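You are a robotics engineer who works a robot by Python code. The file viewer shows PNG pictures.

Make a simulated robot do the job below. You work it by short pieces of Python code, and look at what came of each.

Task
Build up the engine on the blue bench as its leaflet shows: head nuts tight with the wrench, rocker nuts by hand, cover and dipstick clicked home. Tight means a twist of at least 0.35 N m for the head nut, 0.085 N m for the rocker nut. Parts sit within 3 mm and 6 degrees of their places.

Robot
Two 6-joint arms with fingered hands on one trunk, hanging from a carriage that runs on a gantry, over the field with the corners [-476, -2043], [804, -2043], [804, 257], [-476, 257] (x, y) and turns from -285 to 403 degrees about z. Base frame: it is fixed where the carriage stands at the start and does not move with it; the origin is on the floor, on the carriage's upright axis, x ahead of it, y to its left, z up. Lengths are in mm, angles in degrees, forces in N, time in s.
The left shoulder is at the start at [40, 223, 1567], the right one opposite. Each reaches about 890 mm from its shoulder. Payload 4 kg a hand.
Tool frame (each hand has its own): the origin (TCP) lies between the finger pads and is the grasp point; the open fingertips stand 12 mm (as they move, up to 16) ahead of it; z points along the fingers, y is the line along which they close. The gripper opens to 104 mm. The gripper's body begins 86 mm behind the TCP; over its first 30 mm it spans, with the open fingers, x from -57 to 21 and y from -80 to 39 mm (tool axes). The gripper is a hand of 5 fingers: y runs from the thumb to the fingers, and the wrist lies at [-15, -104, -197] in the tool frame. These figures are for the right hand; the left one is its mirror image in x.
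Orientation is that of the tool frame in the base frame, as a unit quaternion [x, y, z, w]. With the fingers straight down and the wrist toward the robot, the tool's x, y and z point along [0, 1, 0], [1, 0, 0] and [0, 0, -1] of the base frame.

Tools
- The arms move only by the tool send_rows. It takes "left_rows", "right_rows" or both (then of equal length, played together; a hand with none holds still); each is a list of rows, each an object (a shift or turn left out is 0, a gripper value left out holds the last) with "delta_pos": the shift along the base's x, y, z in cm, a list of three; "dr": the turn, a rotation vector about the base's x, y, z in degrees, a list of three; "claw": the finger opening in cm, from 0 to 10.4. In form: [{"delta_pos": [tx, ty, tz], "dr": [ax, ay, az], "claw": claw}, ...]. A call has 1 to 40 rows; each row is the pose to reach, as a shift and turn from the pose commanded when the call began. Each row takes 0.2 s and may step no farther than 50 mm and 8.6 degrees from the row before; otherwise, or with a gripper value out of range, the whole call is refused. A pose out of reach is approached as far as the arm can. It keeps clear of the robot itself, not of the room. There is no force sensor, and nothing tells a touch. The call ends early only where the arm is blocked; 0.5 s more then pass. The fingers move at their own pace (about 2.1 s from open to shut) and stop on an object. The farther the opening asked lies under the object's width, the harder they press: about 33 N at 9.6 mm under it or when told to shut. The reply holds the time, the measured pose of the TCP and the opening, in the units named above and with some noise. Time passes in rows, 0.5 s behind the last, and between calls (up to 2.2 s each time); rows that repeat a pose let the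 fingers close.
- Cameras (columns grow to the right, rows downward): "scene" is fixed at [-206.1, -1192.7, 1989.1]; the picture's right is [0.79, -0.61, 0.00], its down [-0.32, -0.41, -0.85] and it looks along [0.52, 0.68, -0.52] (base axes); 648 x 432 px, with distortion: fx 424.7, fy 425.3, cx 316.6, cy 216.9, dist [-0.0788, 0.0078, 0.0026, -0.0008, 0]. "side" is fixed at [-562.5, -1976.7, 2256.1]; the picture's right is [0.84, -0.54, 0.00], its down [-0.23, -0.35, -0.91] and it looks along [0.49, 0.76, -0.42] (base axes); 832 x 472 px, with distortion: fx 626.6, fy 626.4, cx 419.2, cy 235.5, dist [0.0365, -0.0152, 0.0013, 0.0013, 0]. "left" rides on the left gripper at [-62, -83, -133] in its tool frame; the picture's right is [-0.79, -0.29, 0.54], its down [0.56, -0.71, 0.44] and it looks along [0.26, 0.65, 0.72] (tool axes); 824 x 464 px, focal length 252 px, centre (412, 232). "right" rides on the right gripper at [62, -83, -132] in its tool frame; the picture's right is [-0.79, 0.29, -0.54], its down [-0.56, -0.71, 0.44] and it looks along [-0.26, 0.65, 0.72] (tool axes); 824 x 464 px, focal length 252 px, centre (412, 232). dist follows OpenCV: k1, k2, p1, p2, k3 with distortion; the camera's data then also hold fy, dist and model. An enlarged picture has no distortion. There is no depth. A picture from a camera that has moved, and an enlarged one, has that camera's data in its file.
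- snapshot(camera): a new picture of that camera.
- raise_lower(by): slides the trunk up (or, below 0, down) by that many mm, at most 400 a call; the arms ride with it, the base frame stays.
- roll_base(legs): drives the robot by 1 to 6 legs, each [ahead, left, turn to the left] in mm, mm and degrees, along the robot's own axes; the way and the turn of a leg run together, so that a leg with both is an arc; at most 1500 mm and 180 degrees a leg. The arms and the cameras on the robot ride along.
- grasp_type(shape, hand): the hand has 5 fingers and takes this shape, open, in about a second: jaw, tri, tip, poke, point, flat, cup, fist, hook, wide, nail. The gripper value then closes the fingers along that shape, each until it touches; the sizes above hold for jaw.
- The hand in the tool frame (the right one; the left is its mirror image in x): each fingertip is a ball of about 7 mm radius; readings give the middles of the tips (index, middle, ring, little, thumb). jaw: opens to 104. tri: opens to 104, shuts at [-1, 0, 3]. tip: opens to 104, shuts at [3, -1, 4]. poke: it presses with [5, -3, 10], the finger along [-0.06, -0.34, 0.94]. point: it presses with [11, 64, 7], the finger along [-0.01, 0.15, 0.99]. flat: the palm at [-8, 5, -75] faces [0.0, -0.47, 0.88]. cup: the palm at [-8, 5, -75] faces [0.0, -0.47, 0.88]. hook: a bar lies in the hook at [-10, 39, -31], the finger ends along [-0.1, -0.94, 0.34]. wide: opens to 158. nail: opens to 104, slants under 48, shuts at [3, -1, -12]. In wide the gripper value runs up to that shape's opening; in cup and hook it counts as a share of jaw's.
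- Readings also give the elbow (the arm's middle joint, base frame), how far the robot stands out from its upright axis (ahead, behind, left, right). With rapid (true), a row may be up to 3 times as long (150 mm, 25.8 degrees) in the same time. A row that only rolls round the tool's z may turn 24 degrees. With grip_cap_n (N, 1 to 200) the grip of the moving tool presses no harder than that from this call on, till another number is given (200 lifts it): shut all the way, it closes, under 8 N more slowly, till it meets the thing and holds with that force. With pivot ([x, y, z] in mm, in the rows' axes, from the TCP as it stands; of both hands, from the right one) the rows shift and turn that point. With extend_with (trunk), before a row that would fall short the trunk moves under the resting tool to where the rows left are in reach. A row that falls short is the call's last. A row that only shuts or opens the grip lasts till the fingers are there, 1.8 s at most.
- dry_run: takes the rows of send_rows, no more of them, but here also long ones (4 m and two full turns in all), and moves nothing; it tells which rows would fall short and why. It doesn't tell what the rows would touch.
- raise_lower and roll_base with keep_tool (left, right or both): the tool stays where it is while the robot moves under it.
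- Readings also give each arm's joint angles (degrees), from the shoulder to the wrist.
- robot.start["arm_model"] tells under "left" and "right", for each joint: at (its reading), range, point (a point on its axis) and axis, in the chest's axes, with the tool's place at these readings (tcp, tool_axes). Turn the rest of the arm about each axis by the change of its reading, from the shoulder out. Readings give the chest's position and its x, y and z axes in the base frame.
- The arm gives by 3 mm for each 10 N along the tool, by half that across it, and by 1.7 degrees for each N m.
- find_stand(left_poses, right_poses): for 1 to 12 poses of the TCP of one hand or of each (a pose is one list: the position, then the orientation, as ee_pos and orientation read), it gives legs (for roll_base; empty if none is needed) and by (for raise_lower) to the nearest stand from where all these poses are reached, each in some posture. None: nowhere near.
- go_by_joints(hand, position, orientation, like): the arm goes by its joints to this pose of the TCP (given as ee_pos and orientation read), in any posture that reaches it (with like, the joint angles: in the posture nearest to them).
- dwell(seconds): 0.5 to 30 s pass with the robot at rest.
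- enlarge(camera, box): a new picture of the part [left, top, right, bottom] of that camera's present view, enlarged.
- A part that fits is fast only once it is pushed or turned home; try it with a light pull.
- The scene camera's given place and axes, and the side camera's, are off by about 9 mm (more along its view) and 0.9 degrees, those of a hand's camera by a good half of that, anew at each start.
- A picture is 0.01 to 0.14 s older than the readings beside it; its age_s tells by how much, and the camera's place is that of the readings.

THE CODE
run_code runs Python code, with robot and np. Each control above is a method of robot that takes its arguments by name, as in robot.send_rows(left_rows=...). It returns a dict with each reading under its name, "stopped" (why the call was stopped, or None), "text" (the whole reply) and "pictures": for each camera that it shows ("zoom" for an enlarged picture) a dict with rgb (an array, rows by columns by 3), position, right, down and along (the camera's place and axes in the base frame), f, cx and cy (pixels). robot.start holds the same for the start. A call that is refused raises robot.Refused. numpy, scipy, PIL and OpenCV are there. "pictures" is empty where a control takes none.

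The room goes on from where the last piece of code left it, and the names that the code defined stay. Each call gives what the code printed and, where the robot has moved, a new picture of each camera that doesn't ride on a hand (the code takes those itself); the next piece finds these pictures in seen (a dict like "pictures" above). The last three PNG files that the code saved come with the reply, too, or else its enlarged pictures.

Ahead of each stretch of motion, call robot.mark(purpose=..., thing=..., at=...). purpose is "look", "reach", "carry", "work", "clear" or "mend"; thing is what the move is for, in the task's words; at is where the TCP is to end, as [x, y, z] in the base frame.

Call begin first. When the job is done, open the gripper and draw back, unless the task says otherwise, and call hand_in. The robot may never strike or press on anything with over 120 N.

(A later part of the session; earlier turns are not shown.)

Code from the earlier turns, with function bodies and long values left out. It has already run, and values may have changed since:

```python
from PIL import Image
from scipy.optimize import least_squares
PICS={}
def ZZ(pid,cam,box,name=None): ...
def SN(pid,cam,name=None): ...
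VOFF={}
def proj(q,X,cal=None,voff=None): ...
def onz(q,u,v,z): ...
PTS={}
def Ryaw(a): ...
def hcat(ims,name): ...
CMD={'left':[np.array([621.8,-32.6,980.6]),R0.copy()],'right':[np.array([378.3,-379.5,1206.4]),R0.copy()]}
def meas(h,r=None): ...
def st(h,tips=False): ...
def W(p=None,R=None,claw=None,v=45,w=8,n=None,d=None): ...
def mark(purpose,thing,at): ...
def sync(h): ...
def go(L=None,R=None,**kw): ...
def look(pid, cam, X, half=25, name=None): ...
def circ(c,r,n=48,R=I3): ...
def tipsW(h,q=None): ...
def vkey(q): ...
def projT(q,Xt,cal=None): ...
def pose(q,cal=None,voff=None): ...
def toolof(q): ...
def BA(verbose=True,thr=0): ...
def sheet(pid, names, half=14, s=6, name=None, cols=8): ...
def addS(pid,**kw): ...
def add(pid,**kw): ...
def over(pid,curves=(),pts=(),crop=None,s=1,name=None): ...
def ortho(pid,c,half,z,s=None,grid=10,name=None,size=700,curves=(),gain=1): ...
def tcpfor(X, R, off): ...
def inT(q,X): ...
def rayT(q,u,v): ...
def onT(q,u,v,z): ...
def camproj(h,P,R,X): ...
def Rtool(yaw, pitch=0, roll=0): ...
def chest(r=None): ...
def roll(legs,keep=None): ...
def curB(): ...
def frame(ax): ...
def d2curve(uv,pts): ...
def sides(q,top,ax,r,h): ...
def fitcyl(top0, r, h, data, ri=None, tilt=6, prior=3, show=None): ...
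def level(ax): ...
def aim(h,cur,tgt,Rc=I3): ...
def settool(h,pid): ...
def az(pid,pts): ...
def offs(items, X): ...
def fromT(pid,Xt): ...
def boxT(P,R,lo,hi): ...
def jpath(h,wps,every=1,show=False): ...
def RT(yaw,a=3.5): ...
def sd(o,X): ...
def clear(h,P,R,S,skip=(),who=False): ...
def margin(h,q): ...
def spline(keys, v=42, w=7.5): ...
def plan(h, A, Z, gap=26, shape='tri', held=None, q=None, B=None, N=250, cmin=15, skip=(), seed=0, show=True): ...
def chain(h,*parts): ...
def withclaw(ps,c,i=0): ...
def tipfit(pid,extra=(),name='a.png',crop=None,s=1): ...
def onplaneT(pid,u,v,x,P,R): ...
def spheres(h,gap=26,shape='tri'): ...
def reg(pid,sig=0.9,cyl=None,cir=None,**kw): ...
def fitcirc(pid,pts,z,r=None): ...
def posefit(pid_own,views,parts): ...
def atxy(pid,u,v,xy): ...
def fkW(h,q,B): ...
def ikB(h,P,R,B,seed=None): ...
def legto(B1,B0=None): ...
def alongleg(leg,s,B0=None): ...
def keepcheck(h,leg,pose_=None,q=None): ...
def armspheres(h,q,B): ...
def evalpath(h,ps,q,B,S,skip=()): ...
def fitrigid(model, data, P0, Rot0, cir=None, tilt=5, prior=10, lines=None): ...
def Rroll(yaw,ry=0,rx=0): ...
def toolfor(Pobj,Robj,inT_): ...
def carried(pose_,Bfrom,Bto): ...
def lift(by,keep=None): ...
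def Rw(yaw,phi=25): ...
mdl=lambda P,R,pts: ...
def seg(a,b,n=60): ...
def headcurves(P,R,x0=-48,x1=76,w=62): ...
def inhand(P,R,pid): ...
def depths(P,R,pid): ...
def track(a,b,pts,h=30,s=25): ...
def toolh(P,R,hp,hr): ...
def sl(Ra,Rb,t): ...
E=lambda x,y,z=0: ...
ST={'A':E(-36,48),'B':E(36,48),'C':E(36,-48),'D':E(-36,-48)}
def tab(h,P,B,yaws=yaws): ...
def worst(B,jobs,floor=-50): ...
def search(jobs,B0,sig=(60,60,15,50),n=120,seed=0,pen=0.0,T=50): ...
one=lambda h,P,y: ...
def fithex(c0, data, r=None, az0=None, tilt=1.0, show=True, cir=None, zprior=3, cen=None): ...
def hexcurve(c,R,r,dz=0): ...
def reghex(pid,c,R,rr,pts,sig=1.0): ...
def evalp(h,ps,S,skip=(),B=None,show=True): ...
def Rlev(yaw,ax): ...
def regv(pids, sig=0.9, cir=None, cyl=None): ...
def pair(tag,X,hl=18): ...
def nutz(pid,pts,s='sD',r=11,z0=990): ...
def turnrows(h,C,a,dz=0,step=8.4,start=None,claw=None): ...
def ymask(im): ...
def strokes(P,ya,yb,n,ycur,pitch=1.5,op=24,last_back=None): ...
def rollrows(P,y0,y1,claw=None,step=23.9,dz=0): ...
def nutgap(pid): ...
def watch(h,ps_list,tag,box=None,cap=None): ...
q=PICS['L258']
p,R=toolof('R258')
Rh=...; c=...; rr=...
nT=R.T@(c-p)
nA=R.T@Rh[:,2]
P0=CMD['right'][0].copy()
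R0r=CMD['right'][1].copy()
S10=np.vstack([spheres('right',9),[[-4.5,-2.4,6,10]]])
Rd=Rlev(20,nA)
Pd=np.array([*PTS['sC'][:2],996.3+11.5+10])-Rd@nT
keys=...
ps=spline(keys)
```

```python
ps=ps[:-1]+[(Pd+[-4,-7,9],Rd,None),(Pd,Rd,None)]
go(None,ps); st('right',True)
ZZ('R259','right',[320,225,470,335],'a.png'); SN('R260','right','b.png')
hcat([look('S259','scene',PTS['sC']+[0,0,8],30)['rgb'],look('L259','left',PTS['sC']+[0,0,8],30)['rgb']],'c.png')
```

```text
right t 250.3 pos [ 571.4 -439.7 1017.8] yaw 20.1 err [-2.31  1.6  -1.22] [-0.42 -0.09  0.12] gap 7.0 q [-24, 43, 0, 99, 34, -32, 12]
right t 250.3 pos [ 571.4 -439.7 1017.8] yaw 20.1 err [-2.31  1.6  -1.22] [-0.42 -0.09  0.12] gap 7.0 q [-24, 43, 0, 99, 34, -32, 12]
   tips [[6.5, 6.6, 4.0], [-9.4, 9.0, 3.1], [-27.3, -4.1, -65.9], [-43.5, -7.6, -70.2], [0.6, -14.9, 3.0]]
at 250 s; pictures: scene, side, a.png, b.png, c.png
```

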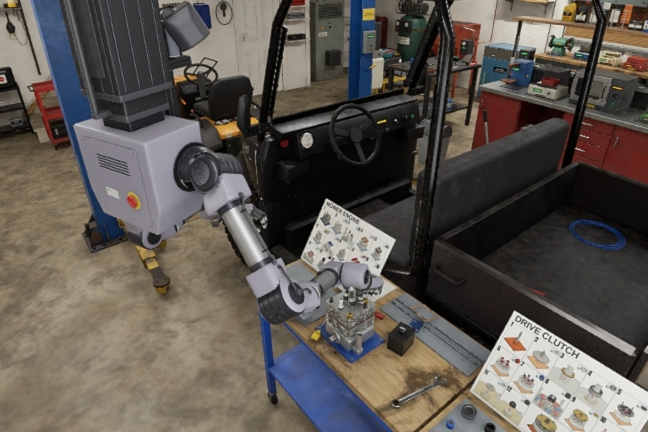

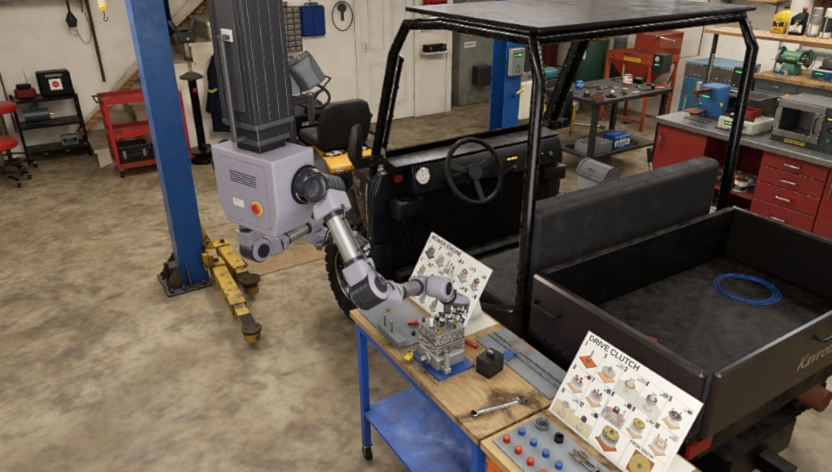

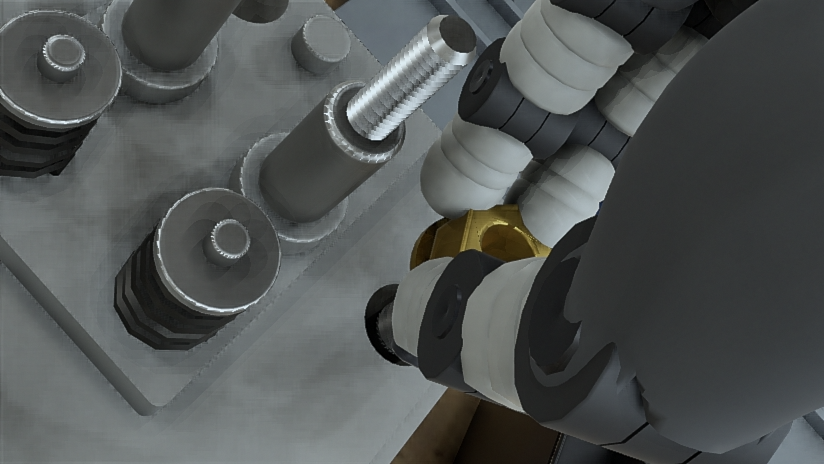

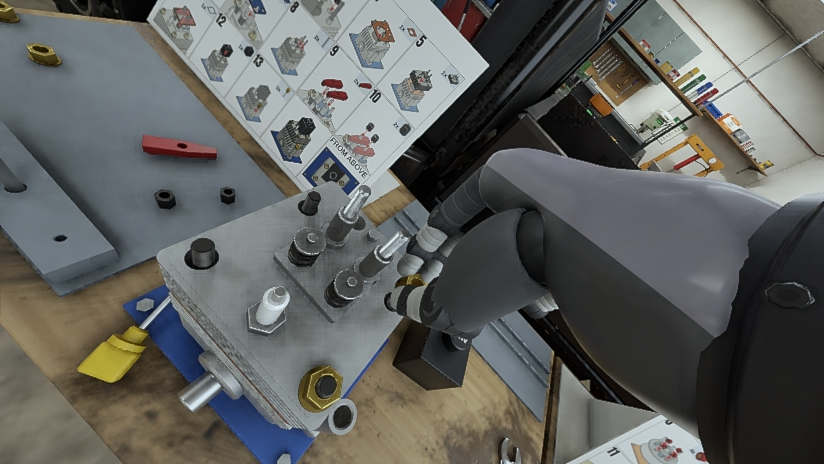

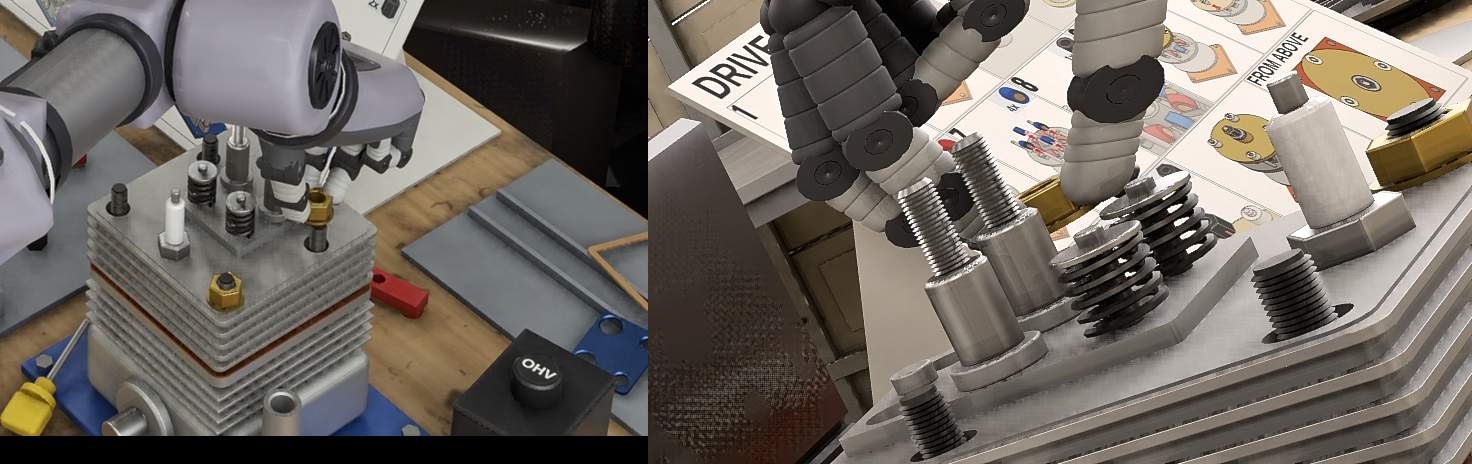

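```python
ZZ('R261','right',[180,175,380,290],'a.png'); ZZ('R262','right',[260,360,400,440],'b.png')
look('D259','side',PTS['sC']+[0,0,8],30)
def crop(pid,X,h=45,s=6):
    u=proj(pid,X); b=[int(u[0]-h),int(u[1]-h),int(u[0]+h),int(u[1]+h)]; print(pid,'crop',b,'scale',s); return Image.fromarray(PICS[pid]['rgb']).crop(b).resize((2*h*s,2*h*s),Image.BICUBIC)
hcat([crop('S259',PTS['sC']+[0,0,8]),crop('D259',PTS['sC']+[0,0,8])],'c.png')
```

```text
S259 crop [274, 169, 364, 259] scale 6
D259 crop [370, 193, 460, 283] scale 6
at 250 s; pictures: a.png, b.png, c.png
```

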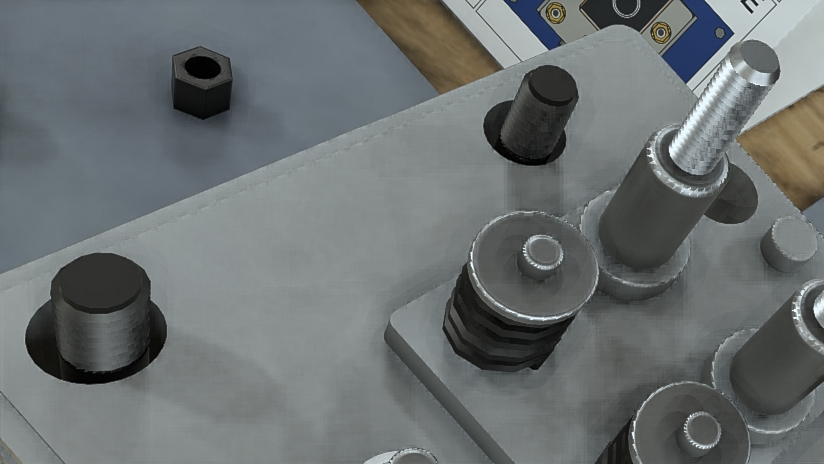

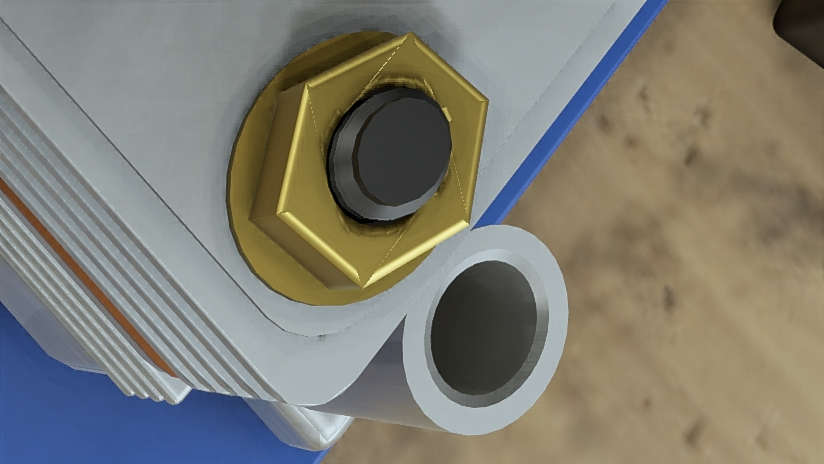

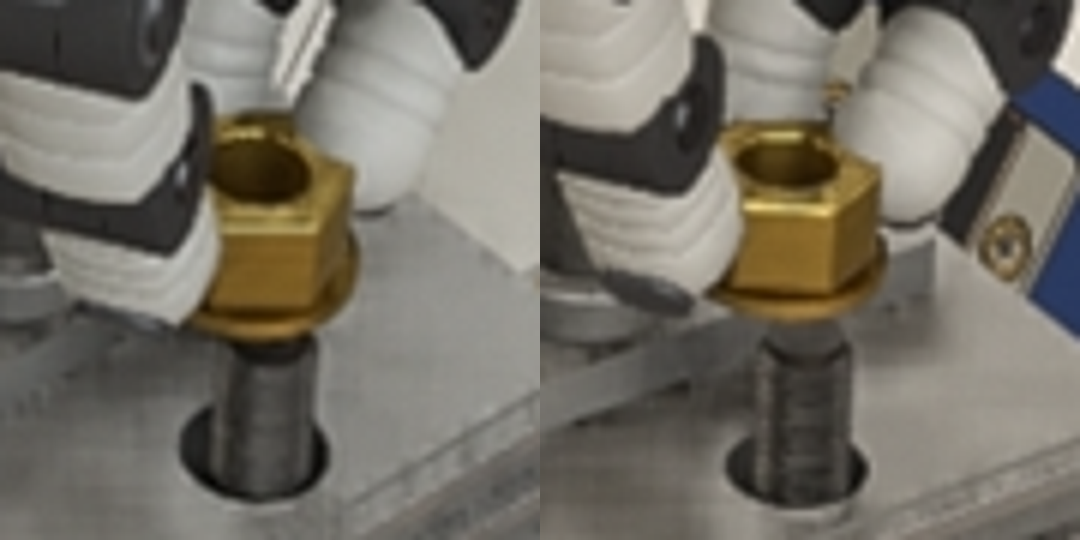

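```python
add('R261',sA=(101,282),sB=(553,85),B2=(202,67)); add('R262',sD=(405,146),tube=(486,330))
regv(['R261','R262','R259'])
for n,(pid,uv) in dict(Ev1=('R261',(543,251)),Ev2=('R259',(231,238)),Er1=('R261',(760,56)),Er2=('R259',(459,33)),Epin=('R259',(326,36))).items(): print(n,onz(pid,uv[0]+.5,uv[1]+.5,PTS[n][2])-PTS[n])
dD=np.array([370+(803-540)/6,193+340/6])-proj('D259',PTS['sC']); dS=np.array([274+254/6,169+452/6])-proj('S259',E(36.5,-48,0)); print(dD,dS)
p,R=toolof('R259'); print(p)
c,Rh,rr=fithex(p+R@nT,{'R259':[(519,204)],'D259':[np.array([370+(882-540)/6,193+165/6])-dD-.5,np.array([370+(835-540)/6,193+207/6])-dD-.5],'S259':[np.array([274+355/6,169+168/6])-dS-.5,np.array([274+320/6,169+222/6])-dS-.5]},r=9.63,az0=(42.2-78.5)%60,tilt=5,cir={'R259':[(-11.3,11,[(438,219),(420,237),(410,263)]),(0,5.4,[(480,238),(489,224),(509,224),(529,242)])],'D259':[(-11.3,11,[np.array([370+(795-540)/6,193+322/6])-dD-.5,np.array([370+(886-540)/6,193+270/6])-dD-.5])]},cen={'S259':np.array([274+258/6,169+168/6])-dS-.5,'D259':np.array([370+(785-540)/6,193+160/6])-dD-.5})
print('in tool',R.T@(c-p),'axis in tool',R.T@Rh[:,2],'bottom',c-11.3*Rh[:,2],'stud',PTS['sC'])
```

```text
R261 off [-0.25 -0.03 -2.37] [-0.03 -0.1   0.02] res [ 2.   0.2 -0.4 -1.6 -0.2  0.3 -3.   0.8  1.1 -0.6]
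Ev1 [0.62 1.07 0.  ]
Ev2 [0.55 1.16 0.  ]
Er1 [0.34 1.21 0.  ]
Er2 [0.53 1.18 0.  ]
Epin [0.64 2.45 0.  ]
[-0.96 -0.01] [-1.55 -0.2 ]
[ 572.14 -439.66 1018.17]
centre [ 571.29 -444.75 1016.99] az 23.9 up [1.3 0.7] r 9.63 res [-0.4 -0.3 -0.2  0.6 -0.3  0.6 -0.8  0.3 -1.2  0.7  0.6 -0.9  0.4  0.1  0.4 -0.6 -1.1  0.2 -0.4 -1.4  0.5  0.   0.9]
in tool [-4.51 -2.63  0.87] axis in tool [ 0.03  0.1  -0.99] bottom [ 571.04 -444.9  1005.69] stud [ 573.06 -446.28  996.4 ]
at 250 s; pictures: none, as the robot has not moved
```

```python
nT=R.T@(c-p); nA=np.array([0.03,0.09,-1]); settool('right','R259')
Rd=Rlev(20,nA); Pd=np.array([*PTS['sC'][:2],996.3+11.3])-Rd@nT
go(None,[W(Pd+[0,0,3],Rd,n=2),W(Pd-[0,0,4],n=2),W(Pd-[0,0,12.5],n=2)]); st('right',True)
ZZ('R263','right',[320,225,470,335],'a.png'); look('S263','scene',PTS['sC']+[0,0,8],30); look('D263','side',PTS['sC']+[0,0,8],30)
hcat([crop('S263',PTS['sC']),crop('D263',PTS['sC'])],'c.png')
for a in(-40,-50,-60,-70):
    p_,R_,_=turnrows('right',PTS['sC'],a,start=(Pd-[0,0,10],Rd))[-1]; print(a,clear('right',p_,R_,S10[:-1],skip=('sC','engine'),who=True))
```

```text
right t 252.0 pos [ 575.3 -440.3  998.2] yaw 20.1 err [1.39 0.91 1.86] [-0.1   0.13  0.14] gap 7.6 q [-22, 40, 0, 94, 36, -30, 6]
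right t 252.0 pos [ 575.3 -440.3  998.2] yaw 20.1 err [1.39 0.91 1.86] [-0.1   0.13  0.14] gap 7.6 q [-22, 40, 0, 94, 36, -30, 6]
   tips [[6.0, 6.2, 4.4], [-9.4, 7.7, 3.0], [-27.3, -4.1, -65.9], [-43.5, -7.6, -70.2], [1.7, -16.8, 3.3]]
S263 crop [274, 179, 364, 269] scale 6
D263 crop [369, 204, 459, 294] scale 6
-40 (np.float64(6.3), 'block')
-50 (np.float64(4.4), 'pd2')
-60 (np.float64(0.5), 'pd2')
-70 (np.float64(-3.0), 'pd2')
at 252 s; pictures: scene, side, a.png, c.png
```

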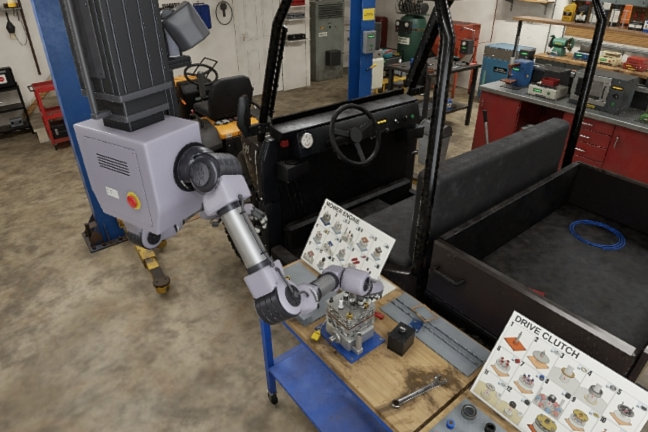

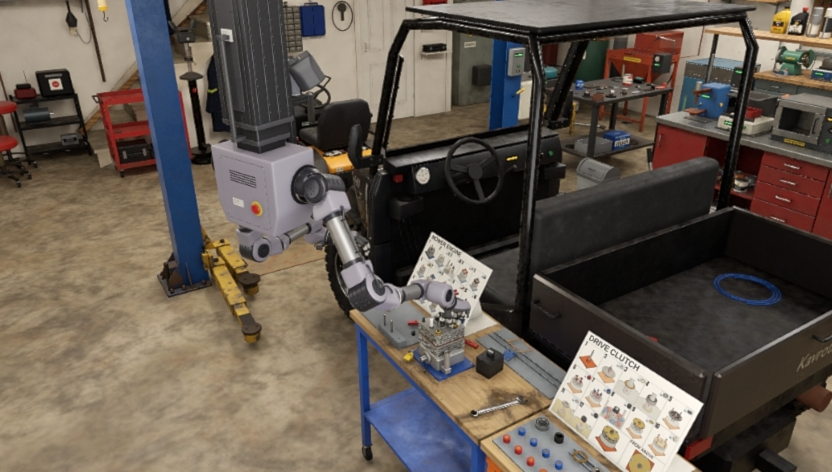

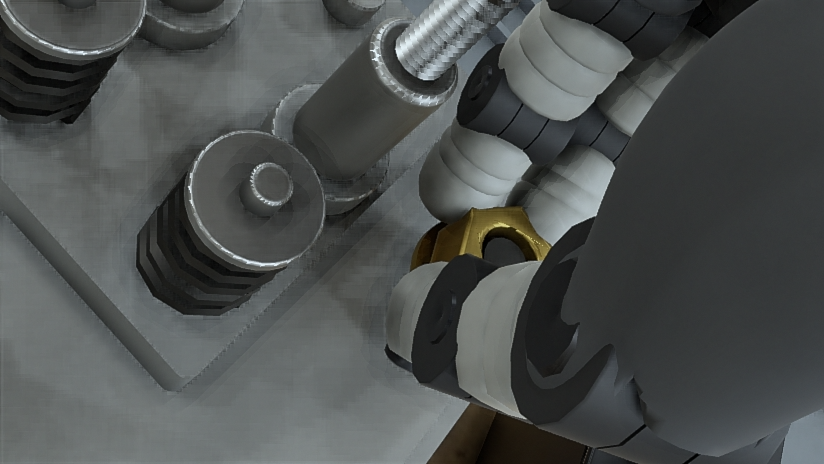

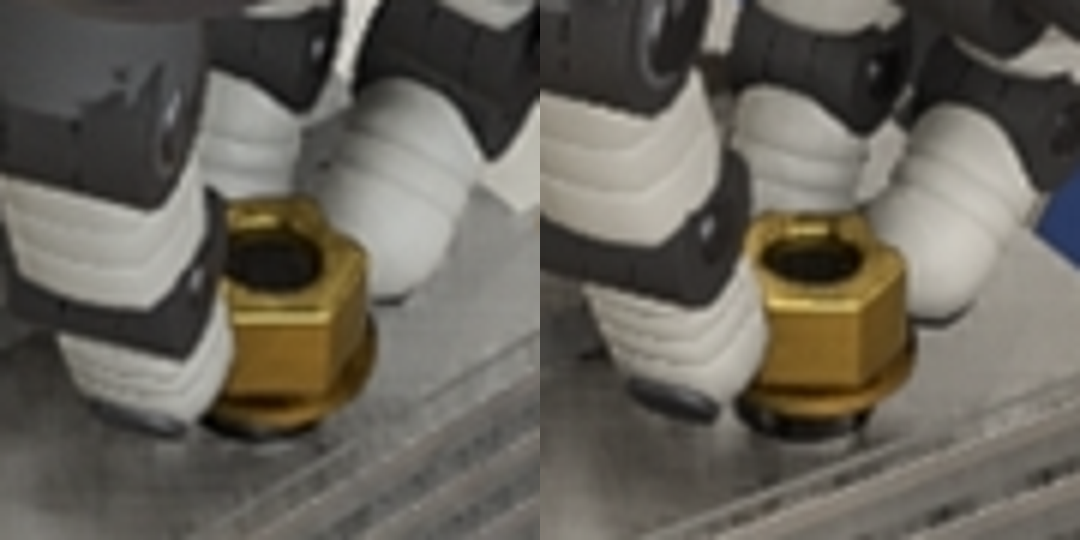

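```python
mark('work','head nut',(ST['C']+[0,0,15]).tolist())
ps=turnrows('right',PTS['sC'],-55,dz=0.5)
PC=np.array([PTS['sC'][0],PTS['sC'][1],997.0])
ps+=[(ps[-1][0],ps[-1][1],23),(PC,Ryaw(-33),23)]
go(None,ps,cap=12); st('right',True)
ps=strokes(PC,36,-48,4,-33,op=22,last_back=0)
go(None,ps,cap=12); st('right',True)
ZZ('R264','right',[320,225,470,335],'a.png'); look('S264','scene',PTS['sC']+[0,0,8],30); look('D264','side',PTS['sC']+[0,0,8],30)
hcat([crop('S264',PTS['sC']),crop('D264',PTS['sC'])],'c.png')
```

```text
right t 255.1 pos [ 575.2 -447.8  997. ] yaw -32.8 err [ 2.14 -1.52  0.  ] [-0.05  0.1   0.23] gap 24.1 q [-13, 24, 0, 92, -10, -61, 67]
right t 255.1 pos [ 575.2 -447.8  997. ] yaw -32.8 err [ 2.14 -1.52  0.  ] [-0.05  0.1   0.23] gap 24.1 q [-13, 24, 0, 92, -10, -61, 67]
   tips [[7.0, 17.8, 4.0], [-10.1, 17.4, 3.1], [-26.0, -6.9, -54.8], [-42.9, -8.5, -62.2], [0.2, -20.3, 2.7]]
right t 271.1 pos [ 575.3 -448.8  999.2] yaw 0.2 err [ 2.24 -2.52  2.2 ] [-0.24 -0.08  0.16] gap 21.4 q [-19, 34, 0, 95, 11, -43, 35]
right t 271.1 pos [ 575.3 -448.8  999.2] yaw 0.2 err [ 2.24 -2.52  2.2 ] [-0.24 -0.08  0.16] gap 21.4 q [-19, 34, 0, 95, 11, -43, 35]
   tips [[6.7, 18.7, 3.9], [-10.1, 17.4, 3.1], [-26.0, -6.9, -54.8], [-42.9, -8.5, -62.2], [-0.4, -19.0, 2.0]]
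S264 crop [274, 179, 364, 269] scale 6
D264 crop [369, 204, 459, 294] scale 6
at 271 s; pictures: scene, side, a.png, c.png
```

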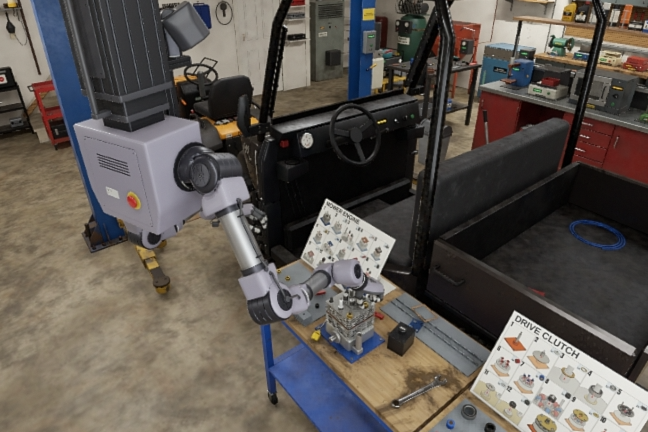

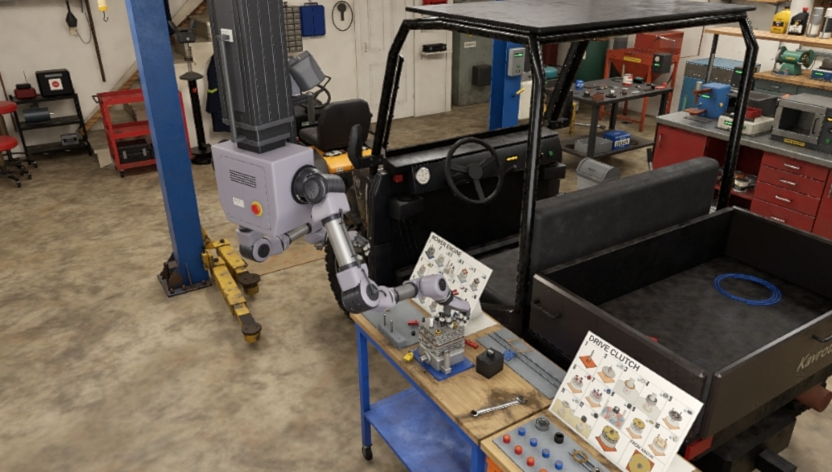

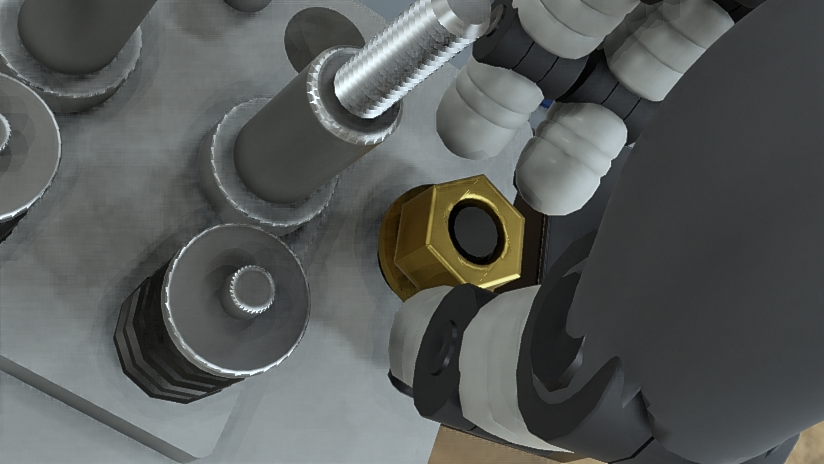

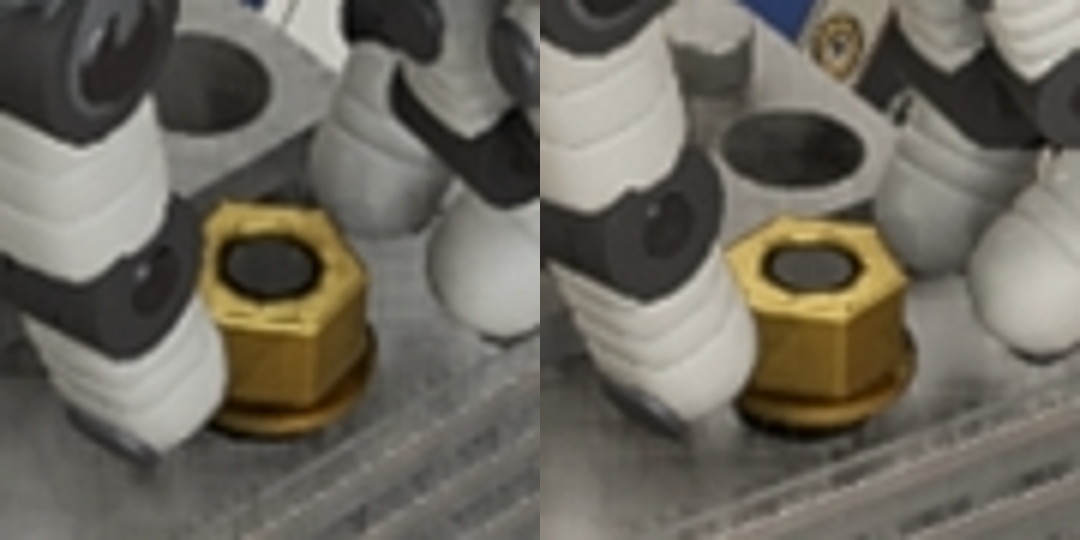

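```python
def nutstate(pid,s,top,corners,r=9.63,extra=None):
    add(pid,**{s:top},**(extra or {})); regv([pid],sig=1.2)
    best=None
    for a0 in(0,20,40):
        def res(x):
            K=np.array([[PTS[s][0]+r*np.cos(np.radians(x[1]+60*k)),PTS[s][1]+r*np.sin(np.radians(x[1]+60*k)),x[0]] for k in range(6)]); U=proj(pid,K); o=[]
            for u in corners:
                d=U-np.array(u)-.5; o.append(d[np.argmin(np.linalg.norm(d,axis=1))])
            return np.concatenate(o)
        o=least_squares(res,[PTS[s][2]-2,a0])
        if best is None or o.cost<best.cost: best=o
    p,R=toolof(pid); z,az=best.x
    print('nut top - stud top %.2f'%(z-PTS[s][2]),'az %.1f'%(az%60),'rms %.1f'%np.sqrt(np.mean(best.fun**2)),'tool-stud',(p-[*PTS[s][:2],z]).round(1)); return z,az%60
for n,d in dict(Ev1=1,Ev2=1,Er1=1,Er2=1,Eplug=1,Eh2=1,Epin=1).items():
    PTS['F'+n[1:]]=PTS[n]+[0.55,1.15,0]
nutstate('R264','sC',(474,230),[(484,175),(524,218),(521,277),(427,245),(436,185)],extra=dict(Fv2=(252,288)))
nutstate('R262','sD',(405,146),[(411,33),(489,99),(470,226),(364,288),(277,212),(303,82)])
nutstate('R251','sD',(496,218),[(462,170),(513,190),(533,246),(504,287),(451,270),(430,210)])
```

```text
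R264 off [-0.99  1.09 -0.58] [ 0.01  0.02 -0.01] res [ 0.1  0.4 -0.2 -0.2]
nut top - stud top 0.77 az 13.4 rms 1.8 tool-stud [ 1.8 -1.9  1. ]
R262 off [-1.16  0.4  -0.66] [-0.01 -0.21  0.06] res [ 1.3 -0.9 -0.8  0.5]
nut top - stud top -4.69 az 36.2 rms 3.7 tool-stud [70.3  6.7 28.5]
R251 off [-0.15  1.02 -0.51] [0.02 0.01 0.01] res [-0.1 -0. ]
nut top - stud top -4.01 az 43.5 rms 1.9 tool-stud [-0.1 -0.6  2.5]
at 271 s; pictures: none, as the robot has not moved
```

```python
PC=CMD['right'][0]+[-1.5,1.3,-2.2]
ps=[(PC,Ryaw(8),None)]+strokes(PC,34,-48,6,8,op=23,last_back=0)
go(None,ps,cap=12); st('right',True)
ZZ('R265','right',[320,225,470,335],'a.png'); look('S265','scene',PTS['sC']+[0,0,8],30); look('D265','side',PTS['sC']+[0,0,8],30)
hcat([crop('S265',PTS['sC']),crop('D265',PTS['sC'])],'c.png')
```

```text
right t 294.8 pos [ 574.1 -446.1  995.8] yaw 0.2 err [ 2.54 -1.12  1.  ] [-0.24 -0.08  0.24] gap 22.9 q [-19, 33, 0, 94, 11, -42, 35]
right t 294.8 pos [ 574.1 -446.1  995.8] yaw 0.2 err [ 2.54 -1.12  1.  ] [-0.24 -0.08  0.24] gap 22.9 q [-19, 33, 0, 94, 11, -42, 35]
   tips [[7.4, 18.9, 3.7], [-10.7, 18.9, 4.1], [-26.1, -6.8, -56.0], [-42.9, -8.5, -62.2], [-0.2, -19.0, 2.7]]
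S265 crop [274, 179, 364, 269] scale 6
D265 crop [369, 204, 459, 294] scale 6
at 295 s; pictures: scene, side, a.png, c.png
```

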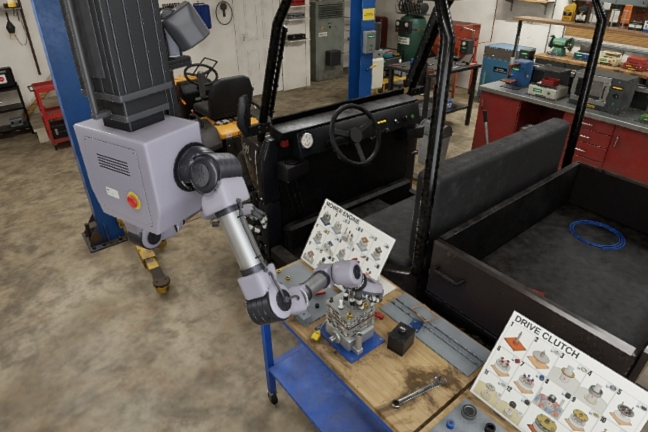

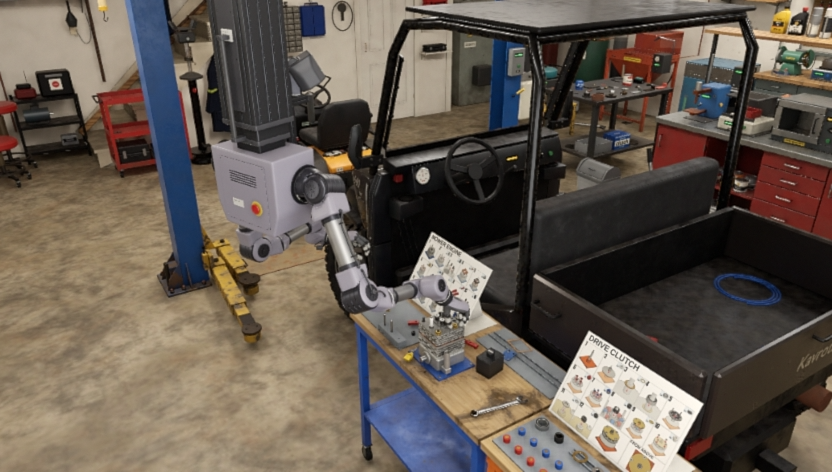

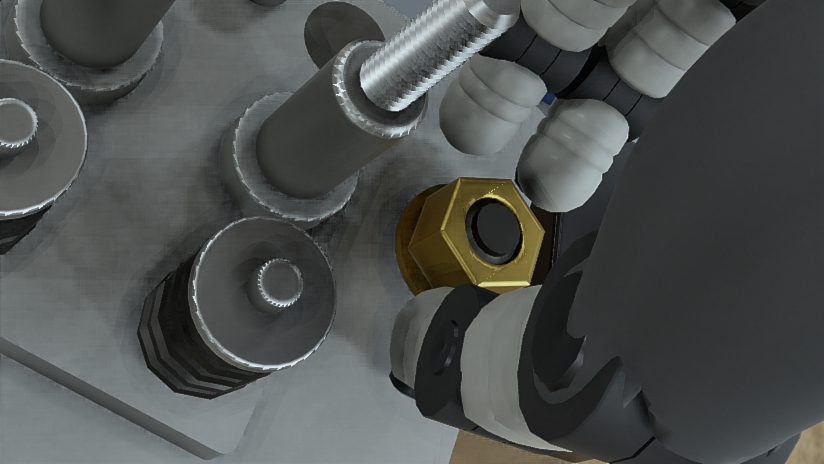

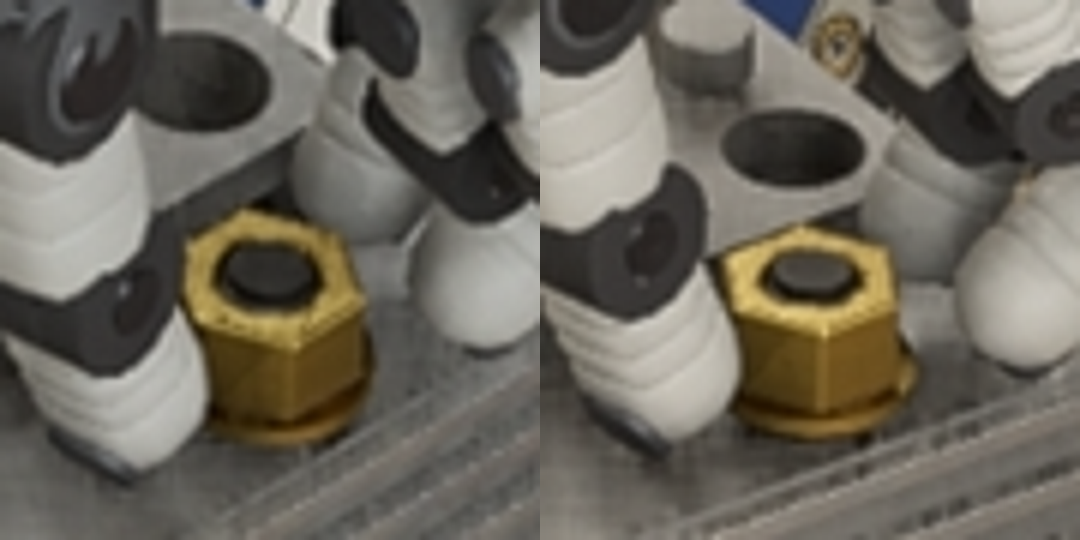

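```python
nutstate('R265','sC',(498,227),[(457,178),(510,180),(545,233),(529,285),(473,285),(440,230)],extra=dict(Fv2=(280,282),Fv1=(13,123)))
nutstate('R248','sD',(478,219),[(458,164),(508,185),(529,241),(499,281),(446,262),(425,203)])
nutstate('R250','sD',(491,227),[(465,176),(515,194),(535,253),(507,294),(453,278),(432,217)])
nutstate('R245','sD',(484,220),[(477,160),(524,188),(537,248),(501,280),(447,251),(437,191)])
```

```text
R265 off [ 0.26 -0.28  0.79] [ 0.   -0.01  0.04] res [-0.6 -0.5  1.9  0.2 -0.5  0.1]
nut top - stud top -1.46 az 0.4 rms 2.1 tool-stud [0.5 0.4 0.7]
R248 off [ 0.13  0.42 -0.1 ] [ 0.01 -0.    0.01] res [-0. -0.]
nut top - stud top -0.32 az 42.7 rms 2.0 tool-stud [-1.5 -1.2  3.8]
R250 off [ 0.05  0.46 -0.17] [0.01 0.   0.  ] res [-0.1 -0. ]
nut top - stud top -2.15 az 44.4 rms 2.9 tool-stud [ 0.6 -0.1  2.4]
R245 off [-0.24  0.65 -0.44] [0.01 0.01 0.  ] res [-0.1  0. ]
nut top - stud top 1.00 az 32.9 rms 1.3 tool-stud [-1.8 -0.2  2.4]
at 295 s; pictures: none, as the robot has not moved
```

```python
PC=CMD['right'][0]+[0,-0.5,-1.0]
ps=[(PC,Ryaw(7),None)]+strokes(PC,32,-48,4,7,op=23)
PC2=PC+[0,0,-0.9]
ps+=[(PC2,Ryaw(-41),None)]+strokes(PC2,30,-47,3,-41,op=23,last_back=0)
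go(None,ps,cap=12); st('right',True)
ZZ('R266','right',[320,225,470,335],'a.png'); look('S266','scene',PTS['sC']+[0,0,8],30); look('D266','side',PTS['sC']+[0,0,8],30)
hcat([crop('S266',PTS['sC']),crop('D266',PTS['sC'])],'c.png')
```

```text
right t 322.4 pos [ 572.7 -443.5  993.2] yaw 0.3 err [1.14 1.98 0.3 ] [-0.24  0.08  0.32] gap 23.7 q [-19, 33, 0, 94, 11, -42, 34]
right t 322.4 pos [ 572.7 -443.5  993.2] yaw 0.3 err [1.14 1.98 0.3 ] [-0.24  0.08  0.32] gap 23.7 q [-19, 33, 0, 94, 11, -42, 34]
   tips [[7.4, 18.9, 3.7], [-10.7, 18.9, 4.1], [-26.6, -6.4, -56.9], [-41.6, -9.7, -61.5], [0.2, -18.9, 3.3]]
S266 crop [274, 179, 364, 269] scale 6
D266 crop [369, 204, 459, 294] scale 6
at 322 s; pictures: scene, side, a.png, c.png
```

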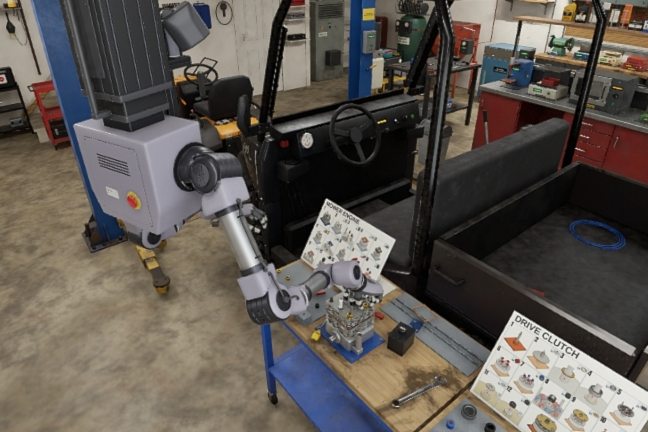

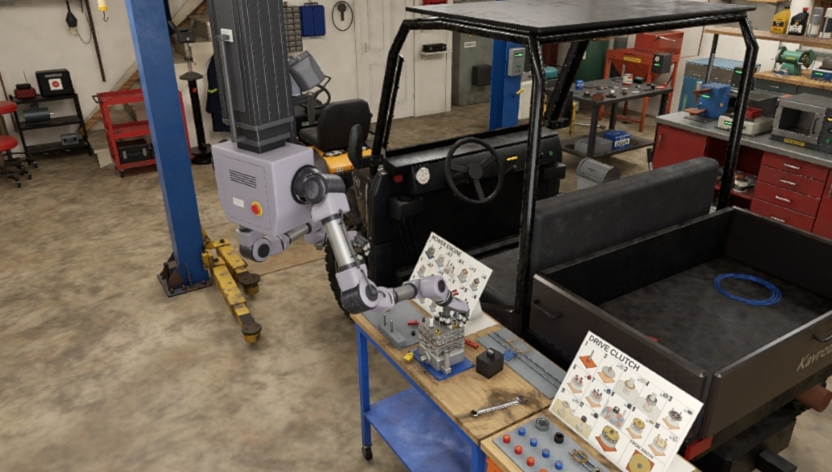

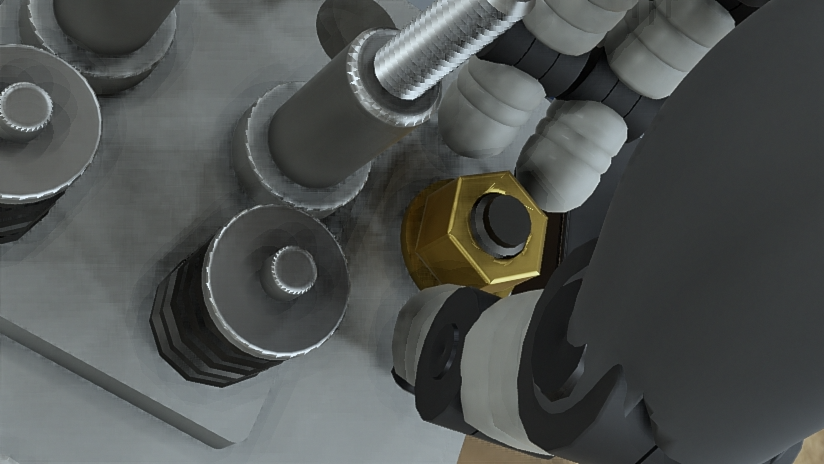

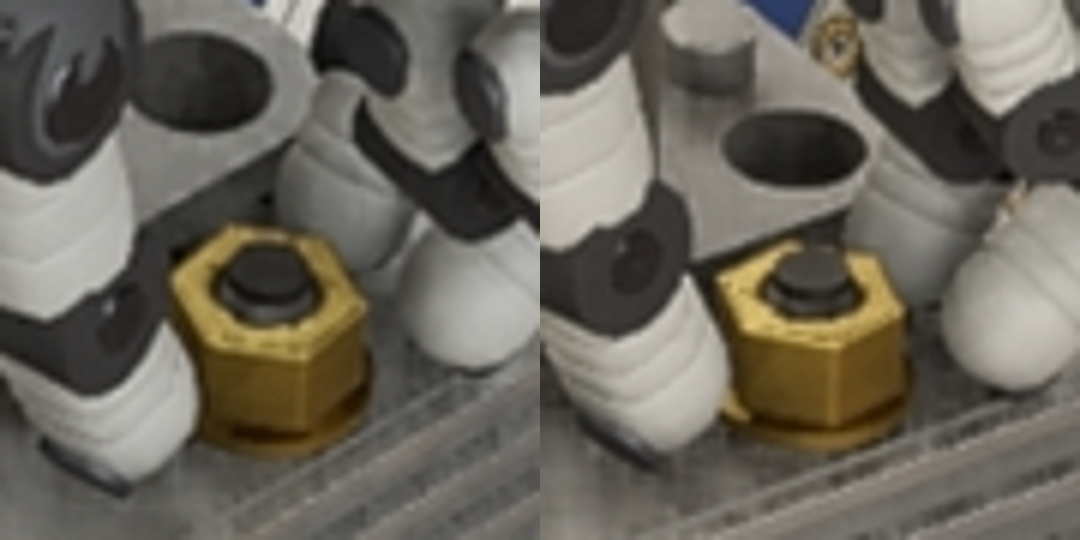

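```python
nutstate('R266','sC',(508,219),[(457,178),(510,171),(548,216),(540,274),(486,284),(448,234)],extra=dict(Fv2=(294,270),Fv1=(26,106)))
```

```text
R266 off [-0.37 -0.03 -0.53] [-0.01 -0.    0.1 ] res [-0.3 -1.1  0.7 -0.2 -0.4  1.1]
nut top - stud top -2.78 az 9.4 rms 2.6 tool-stud [-0.6  0.7  0.1]
at 322 s; pictures: none, as the robot has not moved
```

```python
PC=CMD['right'][0]+[0.3,-0.6,0]
ims=watch('right',[[(PC,Ryaw(7),None)]+rollrows(PC,7,28)+[(PC,Ryaw(28),0)],rollrows(PC,28,-46),[(PC,Ryaw(-46),23)]+rollrows(PC,-46,0)],'267',cap=12)
hcat(ims,'a.png'); ZZ('R268','right',[320,225,470,335],'b.png')
```

```text
right t 324.2 pos [ 574.5 -447.2  993.5] yaw 28.4 err [ 2.64 -1.12  0.6 ] [0.06 0.1  0.41] gap 11.5 q [-19, 42, 0, 93, 46, -37, -8]
right t 325.5 pos [ 573.6 -447.9  993.7] yaw -45.7 err [ 1.74 -1.82  0.8 ] [-0.24  0.28  0.31] gap 10.1 q [-9, 21, 0, 89, -16, -68, 77]
right t 327.4 pos [ 573.7 -447.4  993.7] yaw 0.3 err [ 1.84 -1.32  0.8 ] [-0.57  0.24  0.32] gap 23.0 q [-19, 33, 0, 94, 11, -42, 34]
at 327 s; pictures: scene, side, a.png, b.png
```

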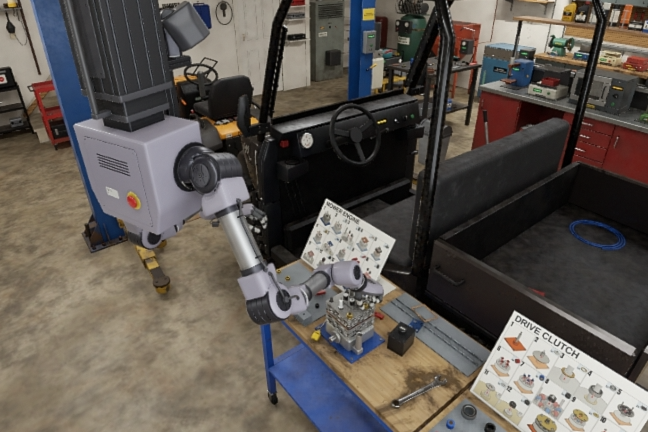

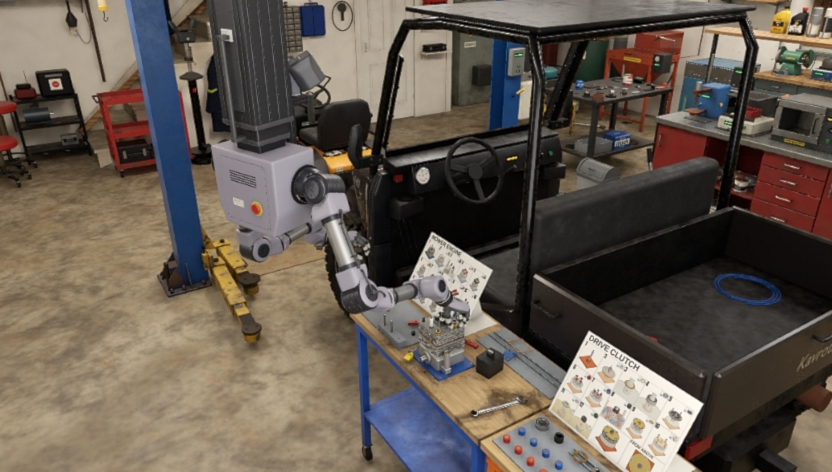

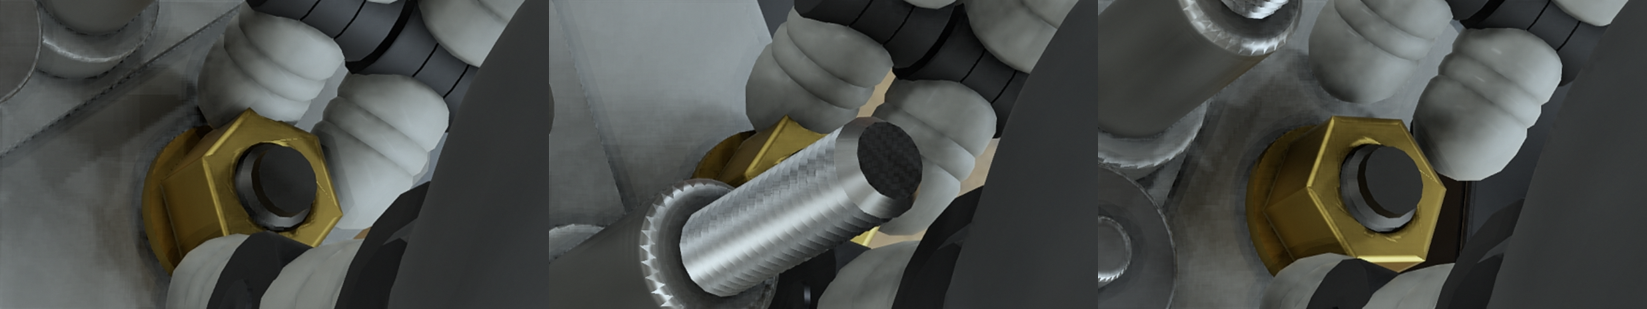

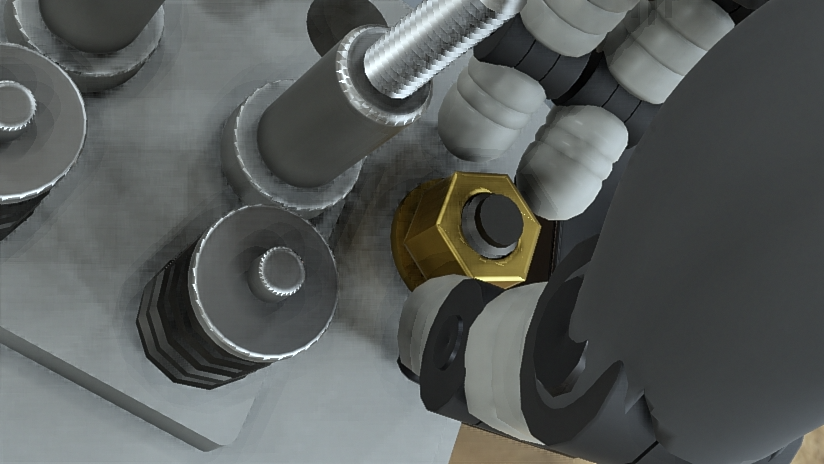

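```python
print(nutstate('R268','sC',(500,220),[(455,172),(508,174),(542,228),(526,281),(470,280),(438,224)],extra=dict(Fv2=(281,271),Fv1=(10,106))))
PC=CMD['right'][0]+[-0.3,0.2,0.3]
ps=[(PC,Ryaw(7),None)]+strokes(PC,28,-46,3,7,op=24,last_back=0)
go(None,ps,cap=12); st('right',True)
ZZ('R269','right',[320,225,470,335],'a.png'); look('S269','scene',PTS['sC']+[0,0,8],30); look('D269','side',PTS['sC']+[0,0,8],30)
hcat([crop('S269',PTS['sC']),crop('D269',PTS['sC']),crop('D269',PTS['sD'])],'c.png')
```

```text
R268 off [ 0.02 -0.71  0.52] [-0.02 -0.02  0.1 ] res [-0.3 -1.9  1.4  0.1 -0.5  0.6]
nut top - stud top -2.85 az 0.3 rms 2.5 tool-stud [ 0.4 -0.8 -0.1]
(np.float64(993.5494370472452), np.float64(0.30360944075409435))
right t 339.4 pos [ 573.7 -446.9  994. ] yaw 0.2 err [ 2.14 -1.02  0.8 ] [-0.16 -0.16  0.16] gap 25.3 q [-19, 33, 0, 94, 11, -42, 35]
right t 339.4 pos [ 573.7 -446.9  994. ] yaw 0.2 err [ 2.14 -1.02  0.8 ] [-0.16 -0.16  0.16] gap 25.3 q [-19, 33, 0, 94, 11, -42, 35]
   tips [[6.9, 19.0, 3.5], [-11.0, 20.2, 2.8], [-26.4, -7.8, -54.7], [-42.7, -10.0, -62.3], [0.2, -19.7, 3.5]]
S269 crop [274, 179, 364, 269] scale 6
D269 crop [369, 204, 459, 294] scale 6
D269 crop [271, 240, 361, 330] scale 6
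at 339 s; pictures: scene, side, a.png, c.png
```

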